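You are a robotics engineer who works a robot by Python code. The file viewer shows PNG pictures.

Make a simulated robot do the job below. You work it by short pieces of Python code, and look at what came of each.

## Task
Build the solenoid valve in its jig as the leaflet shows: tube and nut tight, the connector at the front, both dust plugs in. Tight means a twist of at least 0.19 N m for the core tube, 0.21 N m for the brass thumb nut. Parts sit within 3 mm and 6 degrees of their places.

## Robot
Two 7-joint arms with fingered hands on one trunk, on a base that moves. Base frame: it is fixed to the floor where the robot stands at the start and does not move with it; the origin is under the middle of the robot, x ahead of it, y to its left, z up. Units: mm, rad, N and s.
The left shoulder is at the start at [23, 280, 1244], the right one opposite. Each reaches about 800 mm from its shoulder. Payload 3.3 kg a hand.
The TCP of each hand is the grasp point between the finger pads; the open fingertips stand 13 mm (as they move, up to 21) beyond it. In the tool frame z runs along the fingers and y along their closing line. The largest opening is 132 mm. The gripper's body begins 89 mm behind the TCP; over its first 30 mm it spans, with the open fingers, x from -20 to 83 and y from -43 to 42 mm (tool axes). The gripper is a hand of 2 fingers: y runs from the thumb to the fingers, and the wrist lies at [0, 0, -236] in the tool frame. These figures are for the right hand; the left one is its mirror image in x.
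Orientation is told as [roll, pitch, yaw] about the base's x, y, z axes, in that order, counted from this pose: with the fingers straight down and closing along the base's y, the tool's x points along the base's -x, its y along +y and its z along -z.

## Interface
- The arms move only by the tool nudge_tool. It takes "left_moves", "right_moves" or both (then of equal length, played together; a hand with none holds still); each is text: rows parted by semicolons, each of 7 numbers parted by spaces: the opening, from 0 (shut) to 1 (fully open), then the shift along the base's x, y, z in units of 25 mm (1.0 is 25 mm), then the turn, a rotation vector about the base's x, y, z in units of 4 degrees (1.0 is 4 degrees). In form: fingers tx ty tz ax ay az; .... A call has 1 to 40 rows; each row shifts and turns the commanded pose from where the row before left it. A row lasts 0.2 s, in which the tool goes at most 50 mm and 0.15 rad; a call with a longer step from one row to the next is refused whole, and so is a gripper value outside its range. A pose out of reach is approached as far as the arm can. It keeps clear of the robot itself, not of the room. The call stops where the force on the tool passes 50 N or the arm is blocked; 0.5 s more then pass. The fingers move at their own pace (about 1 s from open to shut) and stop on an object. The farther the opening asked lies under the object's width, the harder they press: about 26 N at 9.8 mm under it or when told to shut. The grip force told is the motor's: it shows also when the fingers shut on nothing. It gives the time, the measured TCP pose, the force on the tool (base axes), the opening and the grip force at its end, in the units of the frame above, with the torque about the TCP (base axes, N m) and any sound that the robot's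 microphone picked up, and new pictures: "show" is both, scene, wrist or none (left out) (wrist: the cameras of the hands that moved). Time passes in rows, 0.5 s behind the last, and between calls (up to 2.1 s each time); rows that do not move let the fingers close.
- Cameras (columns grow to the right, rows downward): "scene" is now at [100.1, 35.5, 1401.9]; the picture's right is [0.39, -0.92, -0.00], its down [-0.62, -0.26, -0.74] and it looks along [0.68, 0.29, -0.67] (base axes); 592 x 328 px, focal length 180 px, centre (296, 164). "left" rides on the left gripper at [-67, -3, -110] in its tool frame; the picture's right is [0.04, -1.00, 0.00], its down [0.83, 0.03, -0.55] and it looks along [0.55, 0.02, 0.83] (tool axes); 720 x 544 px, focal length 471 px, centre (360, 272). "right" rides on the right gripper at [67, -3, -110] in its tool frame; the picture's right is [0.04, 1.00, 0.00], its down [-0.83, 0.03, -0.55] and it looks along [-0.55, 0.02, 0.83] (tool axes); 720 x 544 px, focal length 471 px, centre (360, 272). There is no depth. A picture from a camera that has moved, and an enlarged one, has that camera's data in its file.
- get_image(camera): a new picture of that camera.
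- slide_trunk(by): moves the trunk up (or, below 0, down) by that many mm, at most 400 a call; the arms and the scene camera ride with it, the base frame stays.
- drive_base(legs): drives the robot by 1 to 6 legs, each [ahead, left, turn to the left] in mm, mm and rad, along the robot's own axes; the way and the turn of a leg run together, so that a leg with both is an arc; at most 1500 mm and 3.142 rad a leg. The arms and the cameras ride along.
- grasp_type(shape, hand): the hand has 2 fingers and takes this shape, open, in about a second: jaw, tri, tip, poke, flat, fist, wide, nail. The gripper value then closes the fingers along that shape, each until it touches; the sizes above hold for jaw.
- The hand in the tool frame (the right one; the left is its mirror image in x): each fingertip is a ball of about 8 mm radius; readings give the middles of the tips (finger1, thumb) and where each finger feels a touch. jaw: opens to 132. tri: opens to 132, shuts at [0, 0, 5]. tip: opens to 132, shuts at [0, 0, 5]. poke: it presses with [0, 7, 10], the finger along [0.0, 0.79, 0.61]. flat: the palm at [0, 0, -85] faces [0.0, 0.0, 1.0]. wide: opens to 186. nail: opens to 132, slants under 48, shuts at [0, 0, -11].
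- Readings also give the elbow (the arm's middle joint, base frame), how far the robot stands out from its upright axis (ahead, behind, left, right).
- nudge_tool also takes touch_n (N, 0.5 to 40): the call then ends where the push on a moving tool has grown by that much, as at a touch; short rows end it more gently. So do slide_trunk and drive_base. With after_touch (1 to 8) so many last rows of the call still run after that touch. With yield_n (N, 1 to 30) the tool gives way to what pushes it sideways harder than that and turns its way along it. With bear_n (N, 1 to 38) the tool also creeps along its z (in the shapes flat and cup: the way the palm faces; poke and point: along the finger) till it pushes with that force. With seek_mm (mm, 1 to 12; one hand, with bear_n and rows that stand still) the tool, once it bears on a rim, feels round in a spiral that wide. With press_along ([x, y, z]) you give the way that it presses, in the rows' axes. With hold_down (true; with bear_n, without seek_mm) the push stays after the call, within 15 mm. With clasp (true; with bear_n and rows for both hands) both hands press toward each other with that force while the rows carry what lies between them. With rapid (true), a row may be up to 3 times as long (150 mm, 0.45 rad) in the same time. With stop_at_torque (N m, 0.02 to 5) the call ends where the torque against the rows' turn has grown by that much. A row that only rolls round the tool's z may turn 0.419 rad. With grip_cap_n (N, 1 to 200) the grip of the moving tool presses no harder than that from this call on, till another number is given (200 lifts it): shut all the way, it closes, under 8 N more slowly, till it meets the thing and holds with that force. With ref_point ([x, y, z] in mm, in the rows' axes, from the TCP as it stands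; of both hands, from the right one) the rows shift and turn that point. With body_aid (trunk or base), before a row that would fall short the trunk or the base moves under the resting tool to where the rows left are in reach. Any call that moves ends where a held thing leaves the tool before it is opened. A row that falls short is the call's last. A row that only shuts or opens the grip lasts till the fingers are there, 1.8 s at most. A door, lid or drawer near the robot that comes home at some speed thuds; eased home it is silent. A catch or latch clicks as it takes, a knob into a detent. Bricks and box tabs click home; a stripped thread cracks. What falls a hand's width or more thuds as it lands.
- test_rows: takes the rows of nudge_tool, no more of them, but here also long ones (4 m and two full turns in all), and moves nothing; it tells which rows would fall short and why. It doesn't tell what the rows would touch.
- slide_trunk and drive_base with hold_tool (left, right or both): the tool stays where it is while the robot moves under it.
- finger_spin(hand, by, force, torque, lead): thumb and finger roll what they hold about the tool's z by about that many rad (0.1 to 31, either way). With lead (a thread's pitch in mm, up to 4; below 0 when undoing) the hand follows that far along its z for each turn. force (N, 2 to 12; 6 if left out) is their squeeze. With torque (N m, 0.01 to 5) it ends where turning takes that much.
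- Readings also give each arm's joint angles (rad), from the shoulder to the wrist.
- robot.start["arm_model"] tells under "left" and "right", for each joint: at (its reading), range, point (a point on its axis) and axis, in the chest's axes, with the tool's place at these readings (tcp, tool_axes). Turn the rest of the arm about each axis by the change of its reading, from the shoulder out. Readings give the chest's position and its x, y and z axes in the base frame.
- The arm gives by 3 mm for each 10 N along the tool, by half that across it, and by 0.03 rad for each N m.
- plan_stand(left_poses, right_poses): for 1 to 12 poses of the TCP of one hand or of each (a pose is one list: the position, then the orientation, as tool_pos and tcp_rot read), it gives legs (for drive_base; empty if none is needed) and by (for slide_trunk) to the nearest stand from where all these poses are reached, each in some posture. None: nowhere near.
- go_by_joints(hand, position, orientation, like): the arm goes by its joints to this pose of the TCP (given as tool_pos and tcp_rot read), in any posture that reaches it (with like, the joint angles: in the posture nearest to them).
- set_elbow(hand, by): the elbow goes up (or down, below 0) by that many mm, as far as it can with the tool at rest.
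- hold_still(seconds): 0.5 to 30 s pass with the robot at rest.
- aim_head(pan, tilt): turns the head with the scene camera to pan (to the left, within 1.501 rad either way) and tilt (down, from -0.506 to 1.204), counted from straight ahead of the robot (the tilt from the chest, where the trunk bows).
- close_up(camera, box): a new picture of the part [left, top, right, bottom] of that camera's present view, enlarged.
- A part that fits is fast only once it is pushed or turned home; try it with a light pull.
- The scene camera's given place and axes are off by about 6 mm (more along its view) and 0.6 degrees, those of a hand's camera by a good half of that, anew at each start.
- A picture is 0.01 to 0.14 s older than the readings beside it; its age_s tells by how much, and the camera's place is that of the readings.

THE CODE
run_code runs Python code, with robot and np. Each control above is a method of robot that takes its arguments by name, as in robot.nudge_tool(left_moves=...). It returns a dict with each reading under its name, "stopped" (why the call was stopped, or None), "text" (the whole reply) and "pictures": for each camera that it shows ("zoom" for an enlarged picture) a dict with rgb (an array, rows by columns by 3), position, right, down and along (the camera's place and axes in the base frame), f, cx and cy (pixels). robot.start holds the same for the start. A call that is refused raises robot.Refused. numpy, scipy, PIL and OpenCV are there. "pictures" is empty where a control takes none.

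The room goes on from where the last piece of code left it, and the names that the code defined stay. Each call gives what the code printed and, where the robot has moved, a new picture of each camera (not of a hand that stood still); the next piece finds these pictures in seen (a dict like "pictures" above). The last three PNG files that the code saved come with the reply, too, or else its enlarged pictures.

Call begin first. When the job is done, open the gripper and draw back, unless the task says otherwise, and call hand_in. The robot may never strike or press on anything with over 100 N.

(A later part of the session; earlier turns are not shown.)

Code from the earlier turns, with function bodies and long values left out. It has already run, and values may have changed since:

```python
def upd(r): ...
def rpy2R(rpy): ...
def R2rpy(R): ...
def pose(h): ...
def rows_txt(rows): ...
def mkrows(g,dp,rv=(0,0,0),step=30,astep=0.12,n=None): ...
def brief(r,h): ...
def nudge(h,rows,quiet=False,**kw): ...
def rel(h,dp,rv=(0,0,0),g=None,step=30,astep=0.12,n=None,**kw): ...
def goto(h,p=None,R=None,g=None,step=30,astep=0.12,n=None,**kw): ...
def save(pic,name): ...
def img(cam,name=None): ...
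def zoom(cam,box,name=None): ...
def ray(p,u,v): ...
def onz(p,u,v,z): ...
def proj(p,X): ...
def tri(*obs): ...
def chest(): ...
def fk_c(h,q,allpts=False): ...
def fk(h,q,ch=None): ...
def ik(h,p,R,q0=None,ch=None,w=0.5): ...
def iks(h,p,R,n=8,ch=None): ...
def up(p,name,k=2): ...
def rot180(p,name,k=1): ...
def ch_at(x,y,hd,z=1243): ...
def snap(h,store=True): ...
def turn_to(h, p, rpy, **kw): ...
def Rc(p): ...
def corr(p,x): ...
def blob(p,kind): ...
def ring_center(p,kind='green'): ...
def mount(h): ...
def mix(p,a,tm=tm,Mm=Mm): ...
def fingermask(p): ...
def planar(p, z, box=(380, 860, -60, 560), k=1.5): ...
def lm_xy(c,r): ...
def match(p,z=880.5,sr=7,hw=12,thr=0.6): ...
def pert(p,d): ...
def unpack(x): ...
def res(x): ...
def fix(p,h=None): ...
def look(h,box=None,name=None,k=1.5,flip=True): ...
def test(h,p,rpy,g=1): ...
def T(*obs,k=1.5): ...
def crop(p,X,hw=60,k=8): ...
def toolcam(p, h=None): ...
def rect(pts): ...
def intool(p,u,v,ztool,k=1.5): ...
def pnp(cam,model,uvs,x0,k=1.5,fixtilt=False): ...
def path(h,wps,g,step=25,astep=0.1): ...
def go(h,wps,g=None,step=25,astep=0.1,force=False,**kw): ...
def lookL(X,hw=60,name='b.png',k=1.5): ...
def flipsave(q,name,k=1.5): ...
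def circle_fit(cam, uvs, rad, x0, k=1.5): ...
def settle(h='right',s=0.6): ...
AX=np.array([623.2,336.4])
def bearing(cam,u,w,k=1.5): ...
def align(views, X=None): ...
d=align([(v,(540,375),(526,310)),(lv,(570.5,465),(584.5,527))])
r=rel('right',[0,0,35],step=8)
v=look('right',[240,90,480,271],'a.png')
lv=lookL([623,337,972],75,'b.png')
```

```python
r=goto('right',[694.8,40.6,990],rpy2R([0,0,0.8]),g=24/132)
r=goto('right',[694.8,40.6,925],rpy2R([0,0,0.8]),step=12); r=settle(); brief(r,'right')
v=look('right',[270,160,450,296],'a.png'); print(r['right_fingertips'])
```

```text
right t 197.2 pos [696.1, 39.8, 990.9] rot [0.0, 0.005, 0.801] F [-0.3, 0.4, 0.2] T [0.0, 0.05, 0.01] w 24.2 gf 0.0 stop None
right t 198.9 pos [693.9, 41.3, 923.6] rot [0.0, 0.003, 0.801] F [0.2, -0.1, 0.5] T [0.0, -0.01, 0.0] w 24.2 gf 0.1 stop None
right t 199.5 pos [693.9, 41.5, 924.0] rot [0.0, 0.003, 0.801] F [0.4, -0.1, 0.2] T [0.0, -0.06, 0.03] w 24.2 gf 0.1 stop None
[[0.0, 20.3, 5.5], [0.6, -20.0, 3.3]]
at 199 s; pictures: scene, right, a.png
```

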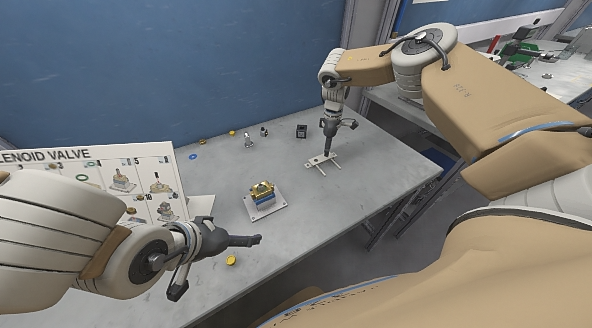

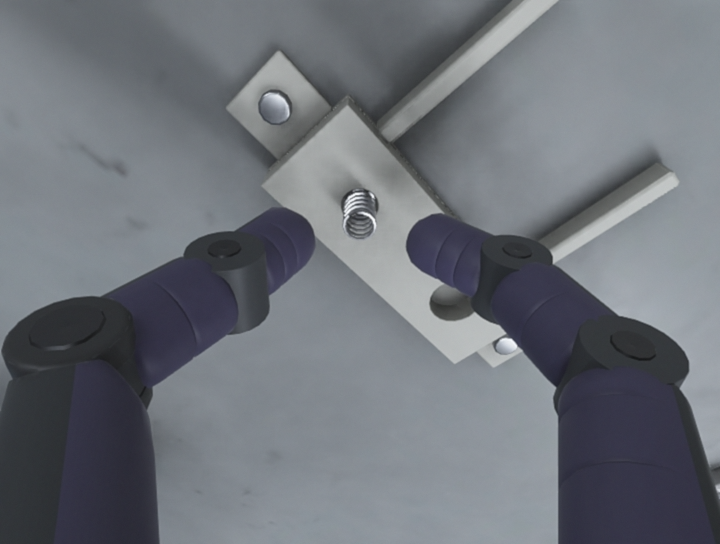

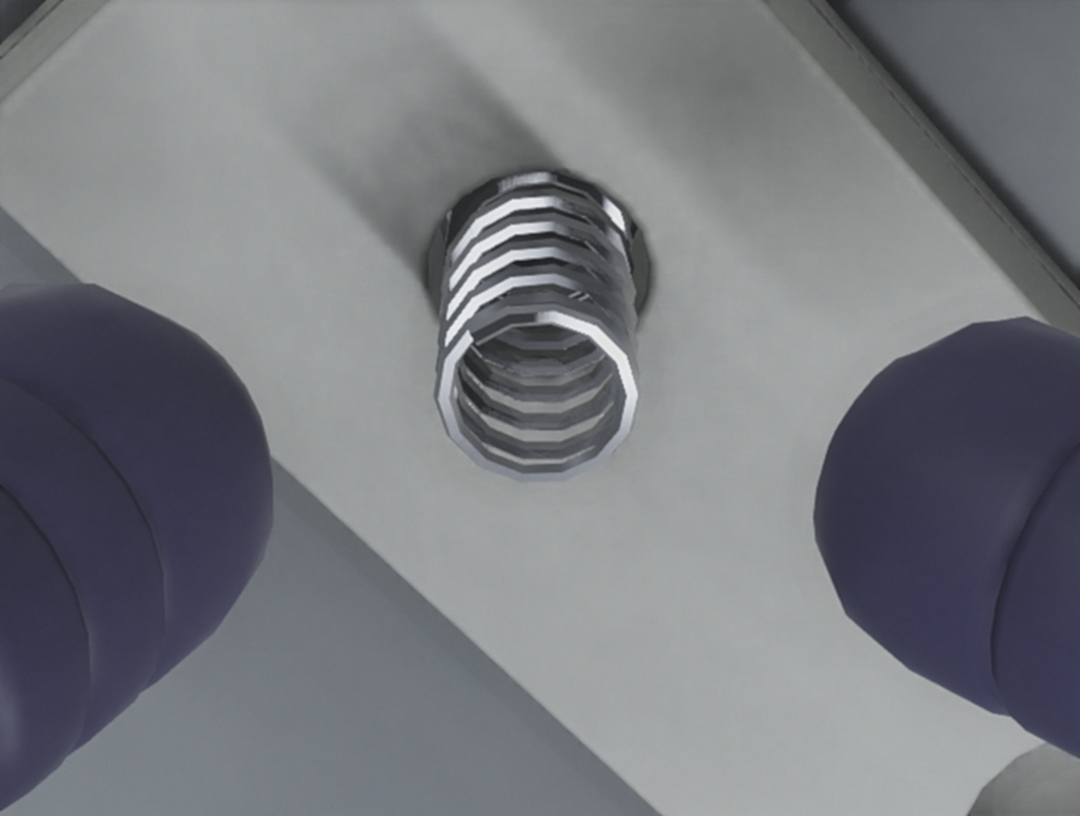

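```python
P,R=pose('right')
a=intool(v,537,392,17.7); b=intool(v,538,270,31.3); tipmid=intool(v,543,505,4.5); print(a,b,tipmid)
d=R@np.r_[((a+b)/2-[0,-0.3,0])[:2],0]; print(d)
r=rel('right',[d[0],d[1],-16.3],step=3,touch_n=2); r=settle(); brief(r,'right'); print(r.get('right_touch'))
v=look('right',[270,160,450,296],'a.png')
```

```text
[-1.205 -0.974 17.7  ] [-1.095 -0.976 31.3  ] [ 0.059 -0.708  4.5  ]
[ 1.285  0.356 -0.003]
right t 201.5 pos [696.0, 41.5, 908.6] rot [0.0, 0.007, 0.803] F [0.5, 0.2, 0.7] T [-0.01, -0.03, -0.01] w 24.3 gf 0.1 stop stopped in row 6 (right hand): the force on the tool changed by as much as was asked; the commanded pose now lies on the row's line, as far along as the tool got
right t 202.1 pos [696.1, 41.5, 908.6] rot [0.001, 0.005, 0.801] F [0.2, 0.3, 0.1] T [0.0, -0.02, 0.0] w 24.3 gf 0.1 stop None
None
at 202 s; pictures: scene, right, a.png
```

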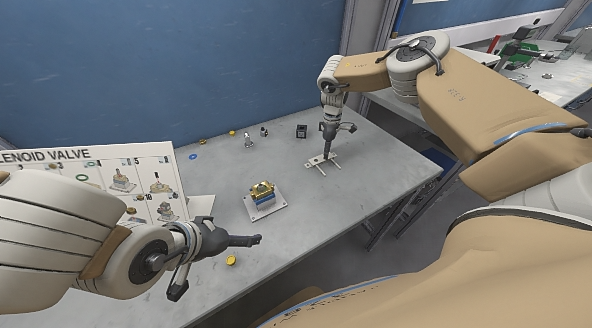

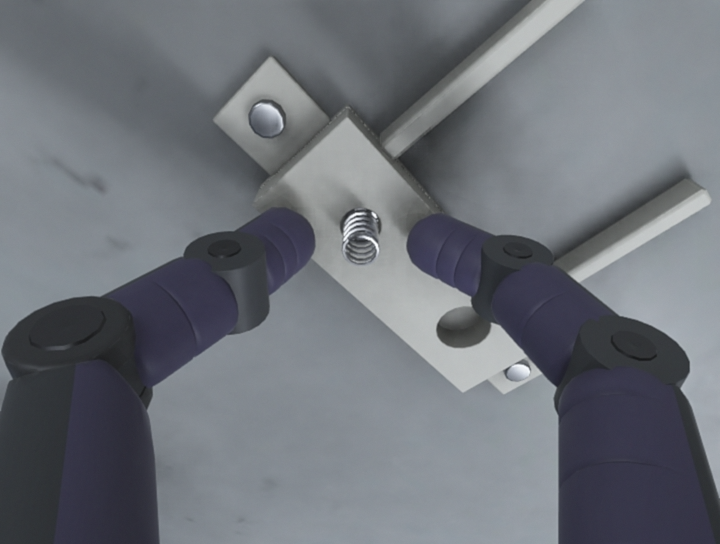

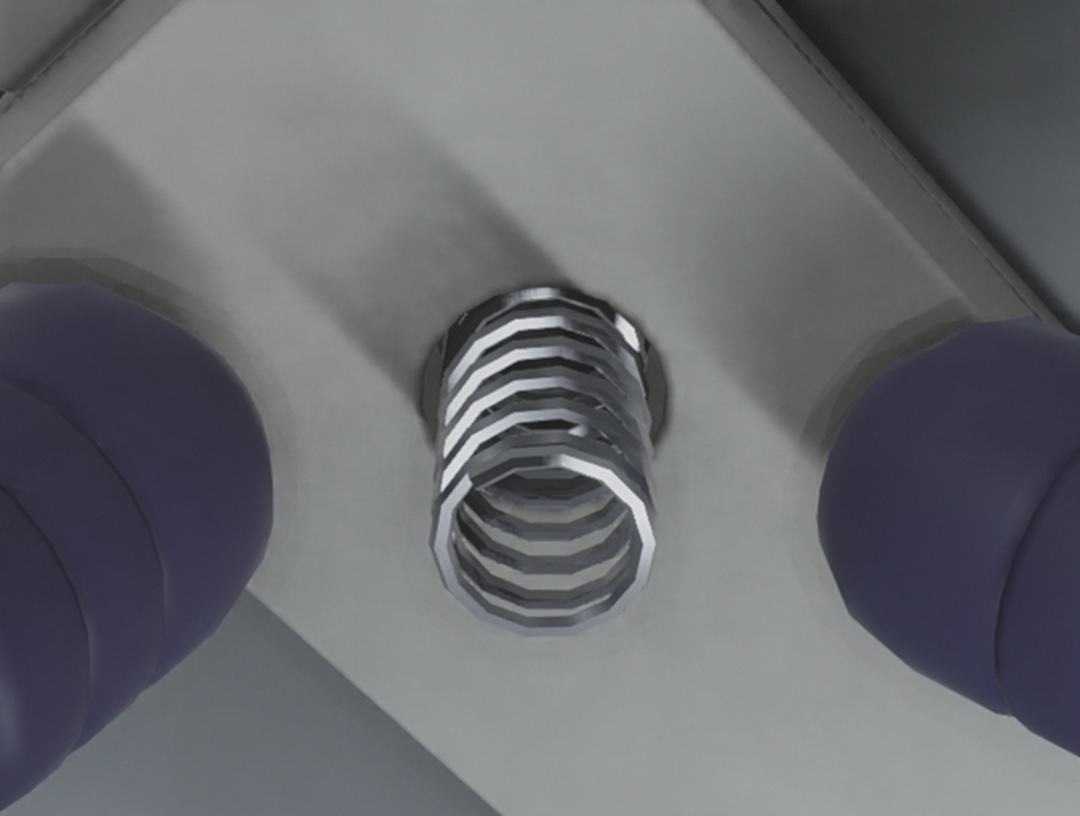

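```python
a=intool(v,542,540,2.2); b=intool(v,545,397,15.5); print(a,b)
r=nudge('right',[[0,0,0,0,0,0,0]]*3,grip_cap_n=5); r=settle(); brief(r,'right'); print(r['right_fingertips'],r.get('right_touch'))
v=look('right',[270,160,450,296],'a.png')
r=rel('right',[0,0,18],step=3); r=settle(); print(r['right_fingertips'],r.get('right_touch'))
v=look('right',[270,160,450,296],'b.png')
lv=lookL([695,40,912],40,'c.png')
```

```text
[-0.406 -0.728  2.2  ] [-0.294 -0.617 15.5  ]
right t 203.7 pos [696.1, 41.5, 908.6] rot [-0.001, 0.005, 0.803] F [-0.8, 0.6, 0.1] T [0.01, -0.02, -0.01] w 5.0 gf 5.6 stop None
right t 204.3 pos [696.1, 41.5, 908.6] rot [0.0, 0.005, 0.802] F [0.3, 0.8, 0.2] T [-0.02, 0.02, 0.01] w 5.0 gf 5.2 stop None
[[-0.5, 10.8, 5.1], [0.4, -11.8, 5.0]] [[0.4, 4.2, 5.4], [0.2, -5.0, 5.4]]
right t 205.9 pos [695.6, 41.6, 926.2] rot [0.0, 0.005, 0.802] F [-0.1, -0.2, -0.1] T [0.02, 0.04, 0.0] w 5.0 gf 5.0 stop None
[[-0.5, 10.8, 5.1], [0.4, -11.8, 5.0]] [[-0.1, 3.8, 5.2], [0.1, -4.9, 4.8]]
at 207 s; pictures: scene, right, a.png, b.png, c.png
```

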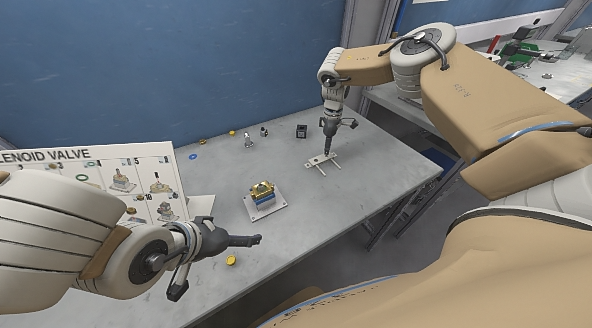

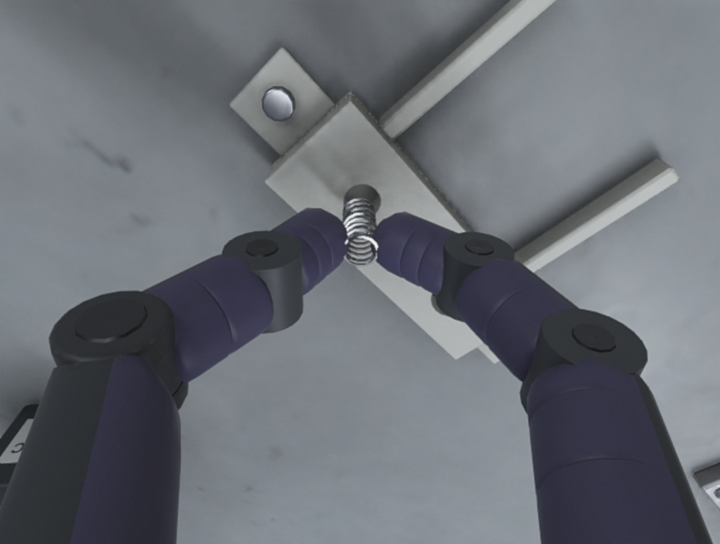

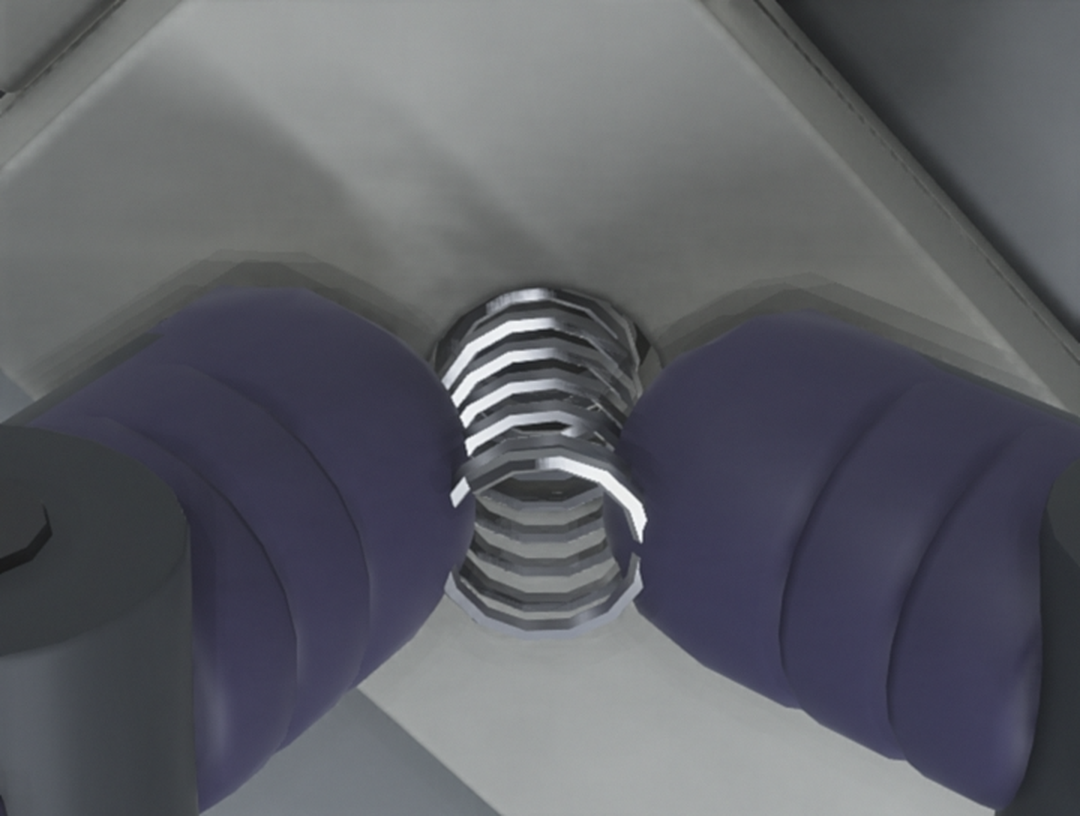

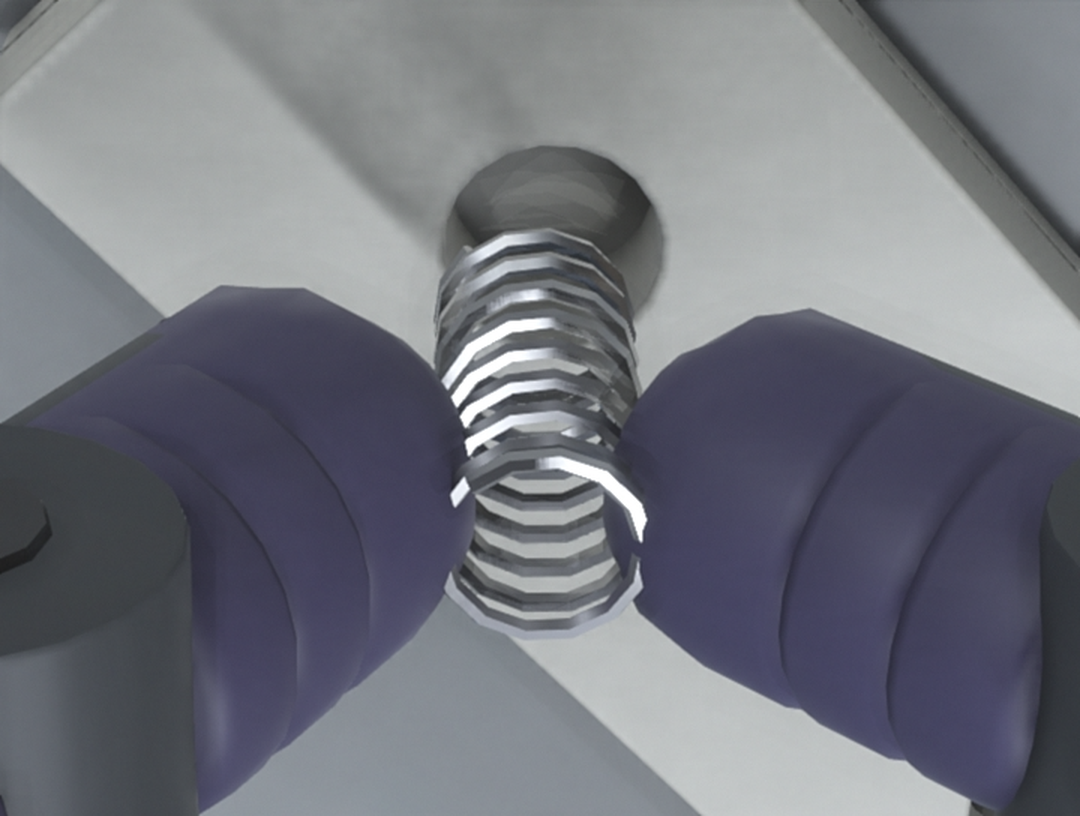

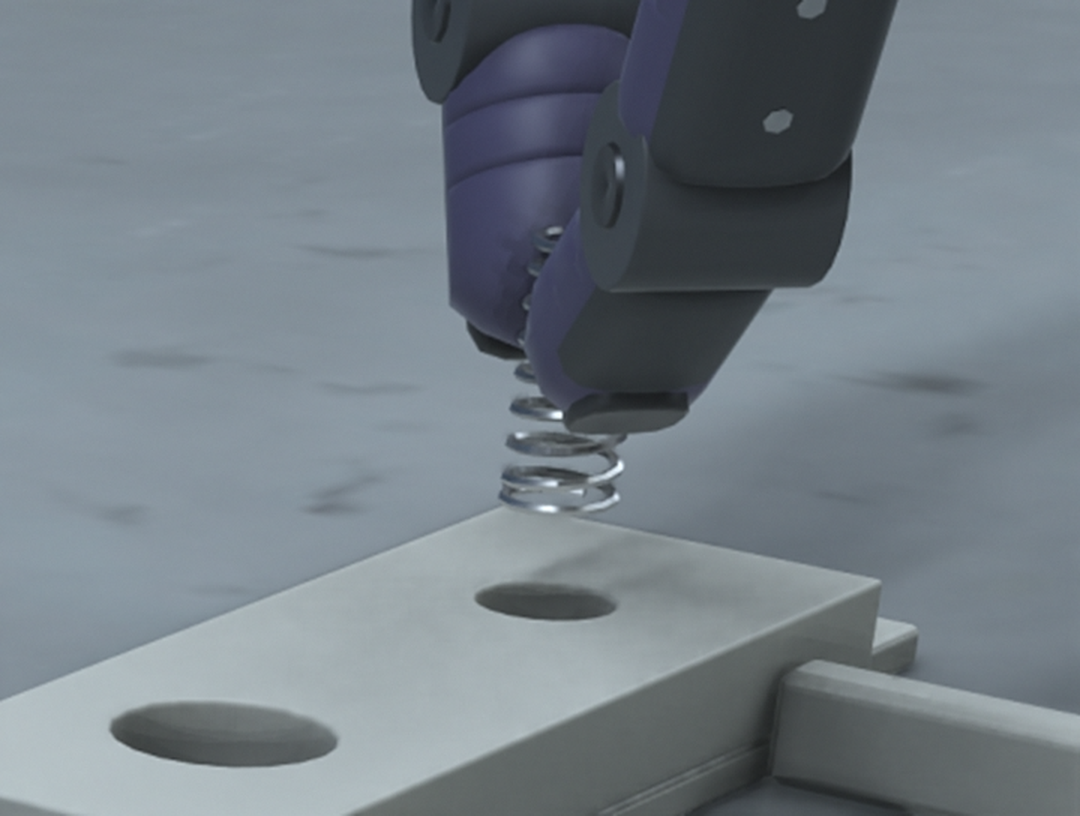

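```python
r=rel('right',[0,0,95],step=15)
r=goto('right',[623.4,336.0,1020],rpy2R([0,0,0.8]),step=18)
r=rel('right',[0,0,-19],step=7); r=settle(); brief(r,'right')
v=look('right',[270,140,450,276],'a.png')
lv=lookL([623,337,975],55,'b.png')
```

```text
right t 208.9 pos [694.3, 42.4, 1020.0] rot [0.0, 0.005, 0.803] F [0.1, 0.6, -1.1] T [-0.01, 0.0, -0.07] w 5.0 gf 4.9 stop None
right t 213.5 pos [624.0, 335.2, 1021.6] rot [0.004, -0.002, 0.799] F [-1.1, -0.5, 1.2] T [-0.05, 0.03, -0.01] w 5.5 gf 5.6 stop None
right t 214.5 pos [623.7, 333.5, 1003.2] rot [0.004, -0.002, 0.799] F [0.0, -0.4, 0.2] T [-0.01, -0.04, 0.03] w 5.5 gf 4.9 stop None
right t 215.1 pos [623.7, 333.6, 1003.4] rot [0.004, -0.002, 0.799] F [0.6, 0.2, 0.4] T [-0.03, 0.02, 0.01] w 5.5 gf 5.4 stop None
at 215 s; pictures: scene, right, a.png, b.png
```

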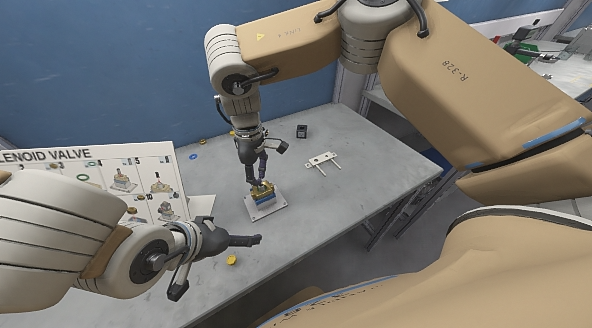

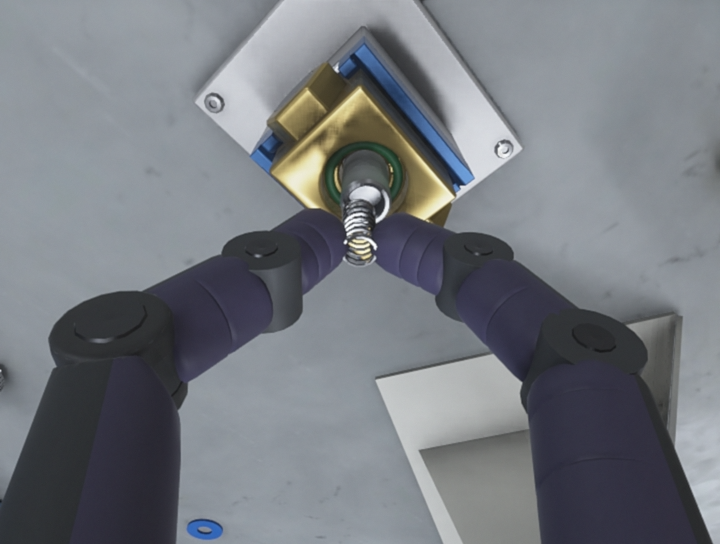

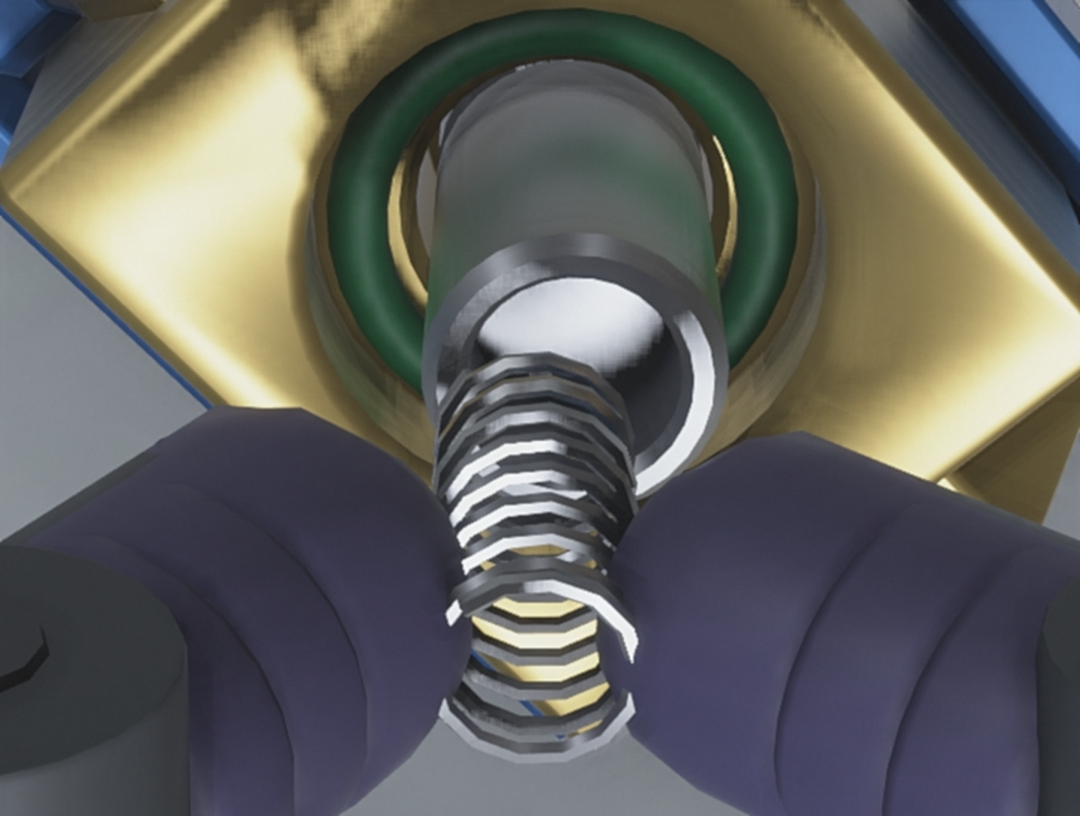

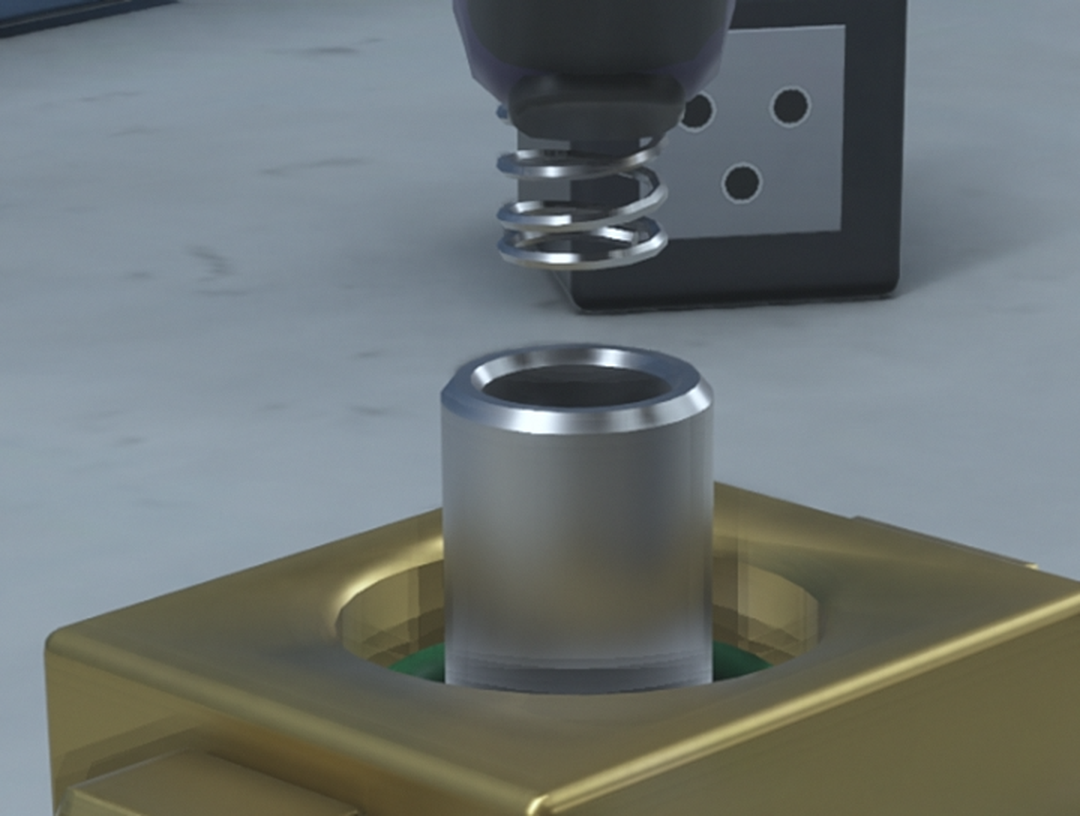

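```python
d=align([(v,(535,440),(574,380)),(lv,(583,243),(577.5,378))]); print(d)
r=rel('right',[d[0],d[1],-6],n=3); settle()
v=look('right',[270,140,450,276],'a.png')
lv=lookL([623,337,975],55,'b.png')
```

```text
lateral offsets [2.08 0.43]
[-1.184  1.826]
right t 216.0 pos [623.4, 338.6, 996.9] rot [0.002, -0.002, 0.799] F [0.4, 0.2, 0.3] T [0.02, 0.01, -0.01] w 5.5 gf 5.2 stop None
at 217 s; pictures: scene, right, a.png, b.png
```

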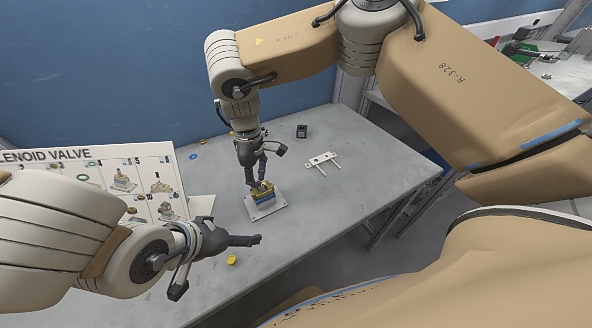

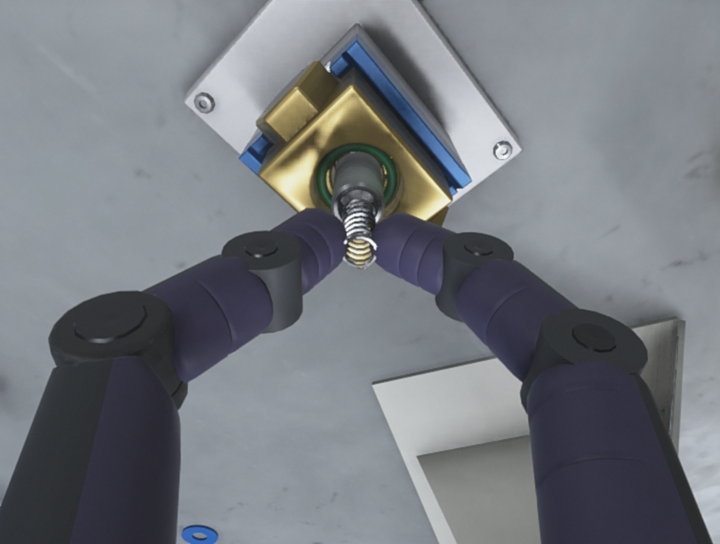

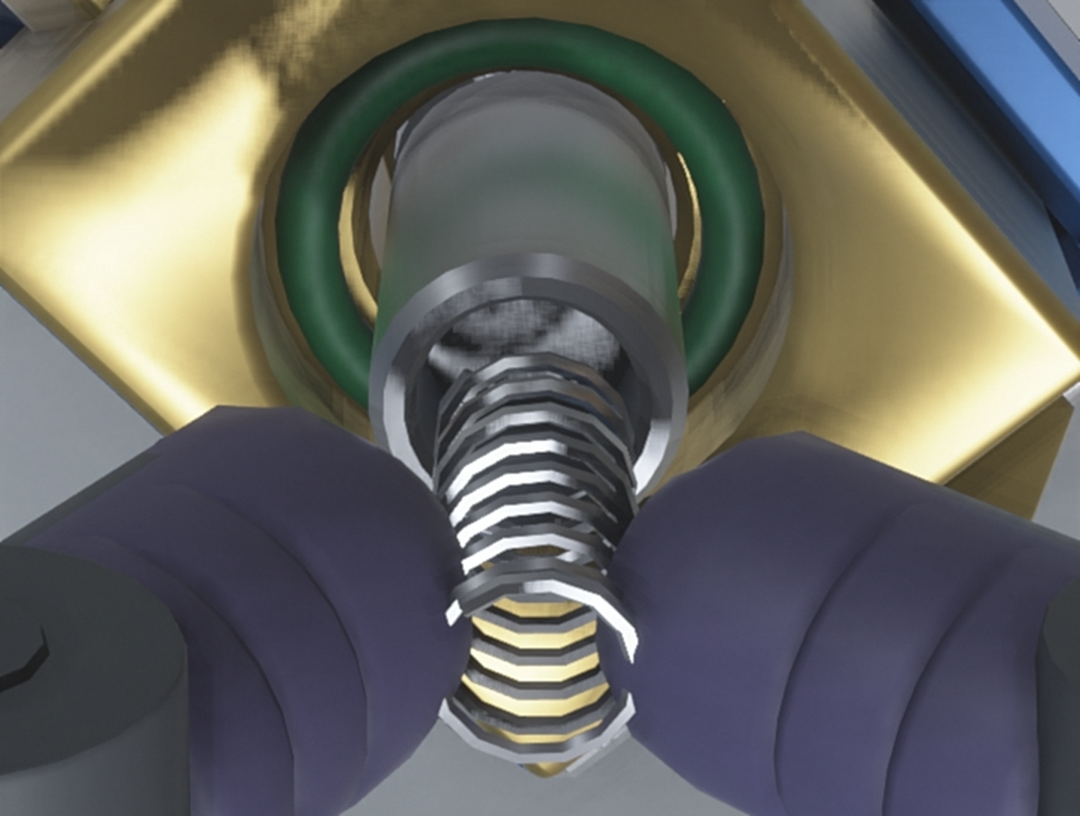

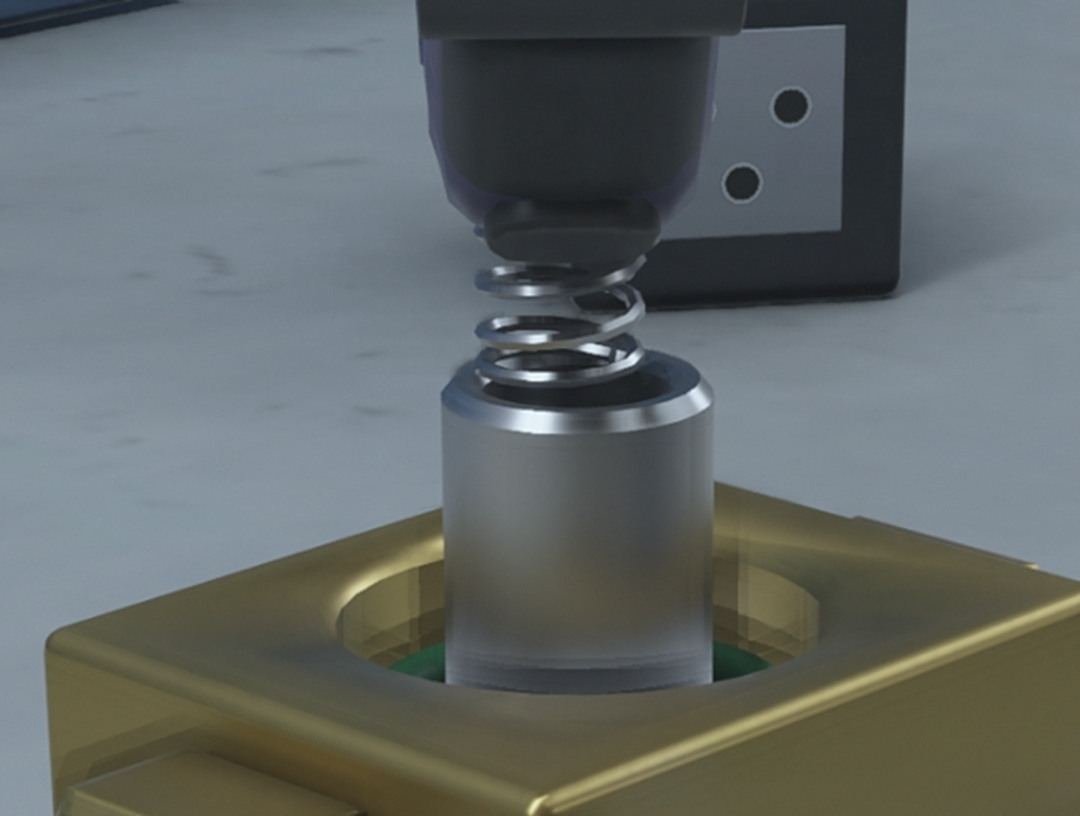

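```python
d=align([(v,(535,440),(529,407)),(lv,(559.5,360),(577.5,378))]); print(d)
r=rel('right',[d[0],d[1],0],n=2); settle()
v=look('right',[270,140,450,276],'a.png')
lv=lookL([623,337,975],55,'b.png')
```

```text
lateral offsets [-0.31 -1.04]
[-0.48  -0.992]
right t 217.1 pos [622.0, 337.0, 997.0] rot [0.004, -0.004, 0.799] F [0.2, 0.3, 0.0] T [0.01, 0.03, -0.01] w 5.5 gf 5.3 stop None
at 218 s; pictures: scene, a.png, b.png
```

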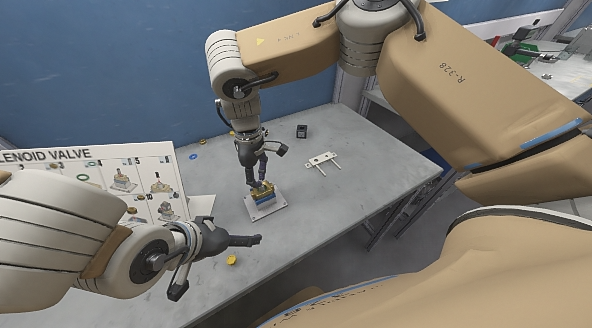

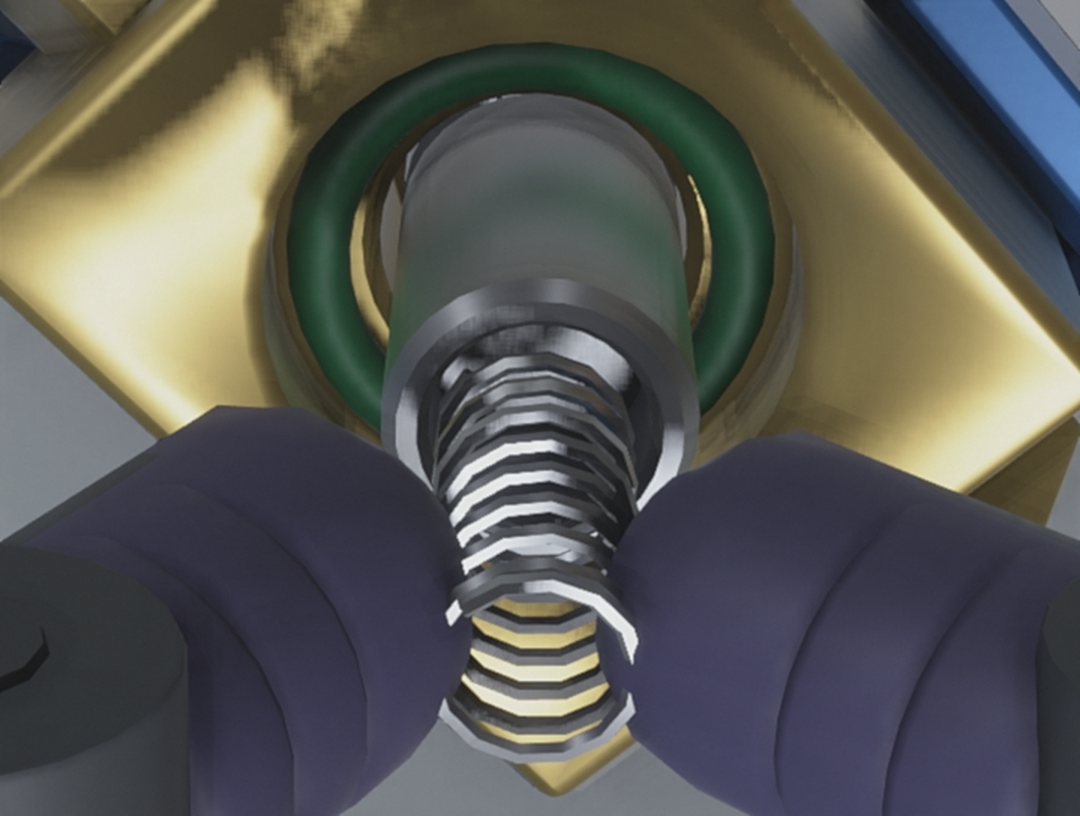

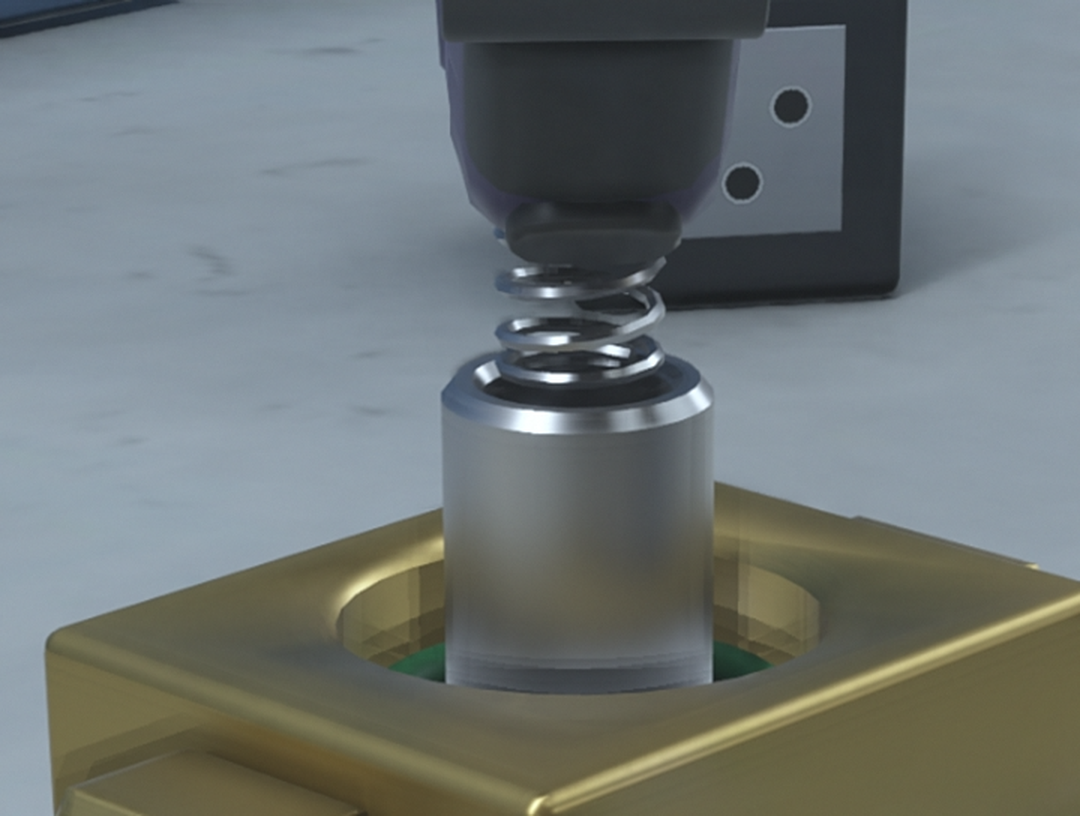

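```python
r=rel('right',[-0.1,0.15,-11],step=1,touch_n=1.8); r=settle(); brief(r,'right'); print(r['right_mean force'],r.get('right_touch'))
v=look('right',[270,140,450,276],'a.png')
lv=lookL([623,337,975],55,'b.png')
```

```text
right t 220.6 pos [622.6, 337.3, 988.4] rot [0.004, -0.002, 0.799] F [0.2, 0.3, 1.5] T [0.0, -0.01, 0.02] w 5.7 gf 5.0 stop stopped in row 12 (right hand): the force on the tool changed by as much as was asked; the commanded pose now lies on the row's line, as far along as the tool got
right t 221.2 pos [622.6, 337.2, 988.4] rot [0.004, -0.002, 0.799] F [-0.5, 1.1, 1.0] T [-0.02, 0.01, 0.0] w 5.7 gf 4.8 stop None
[0.01, 0.18, 0.71] [[-0.1, 3.8, 5.2], [0.4, -5.7, 4.8]]
at 221 s; pictures: scene, right, a.png, b.png
```

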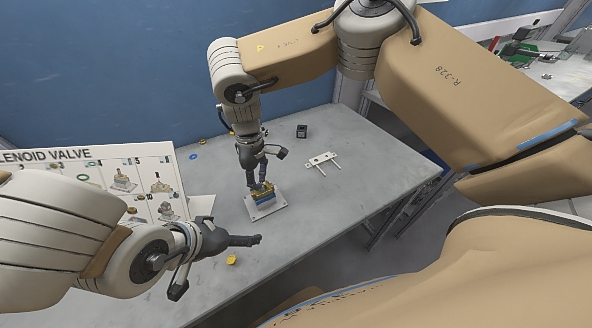

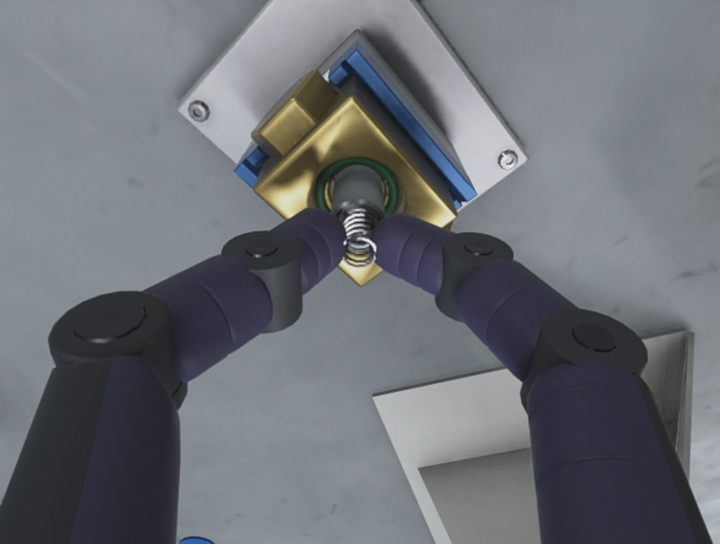

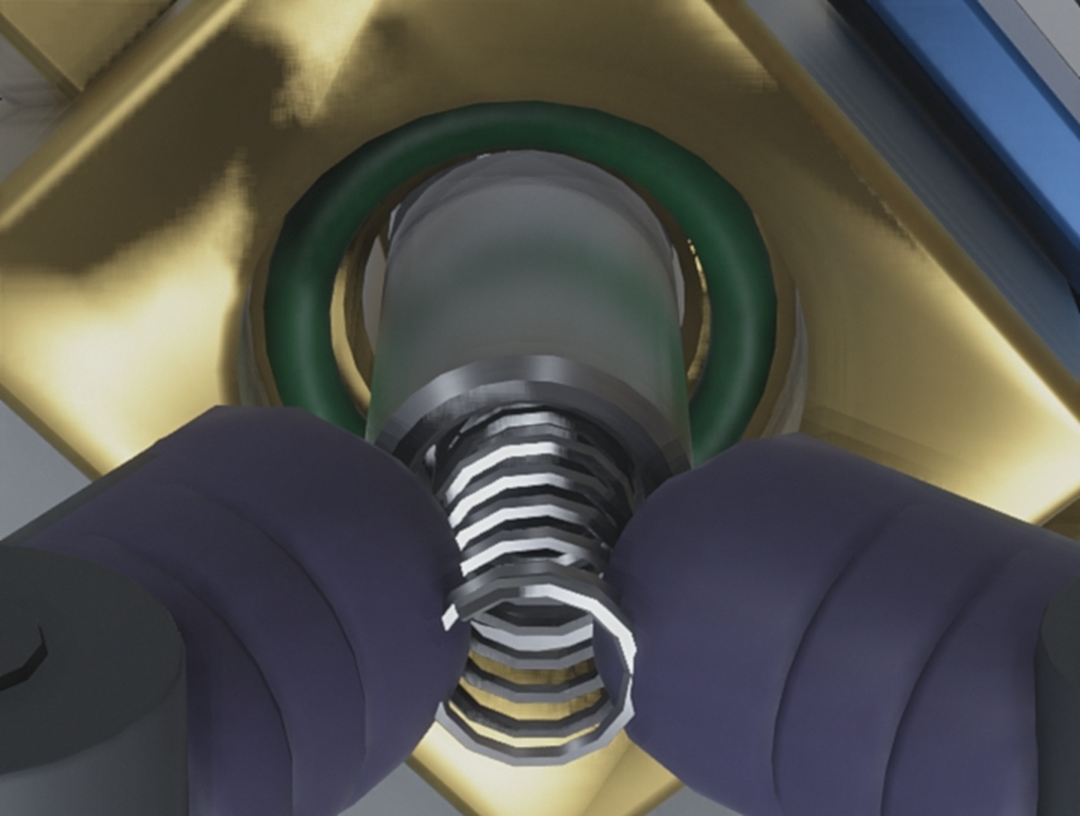

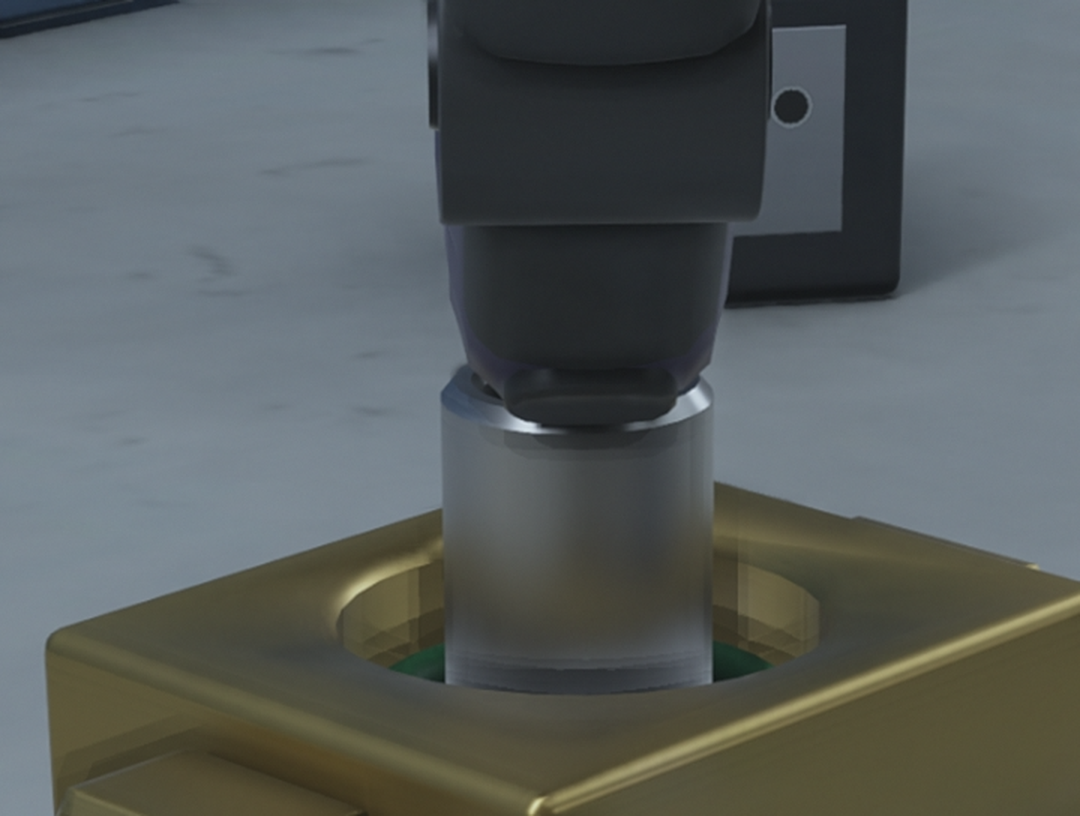

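```python
r=nudge('right',[[20/132,0,0,0,0,0,0]]*3)
r=rel('right',[0,0,35],step=7); settle()
v=look('right',[270,110,450,246],'a.png')
lv=lookL([623,337,975],55,'b.png')
```

```text
right t 222.6 pos [622.6, 337.2, 988.0] rot [0.004, -0.002, 0.799] F [-0.1, -0.2, 0.8] T [0.02, 0.0, -0.01] w 20.3 gf 0.1 stop None
right t 224.4 pos [622.4, 336.9, 1022.4] rot [0.001, -0.001, 0.794] F [-0.1, 0.1, 0.1] T [-0.01, 0.03, -0.01] w 20.2 gf 0.1 stop None
at 225 s; pictures: scene, right, a.png, b.png
```

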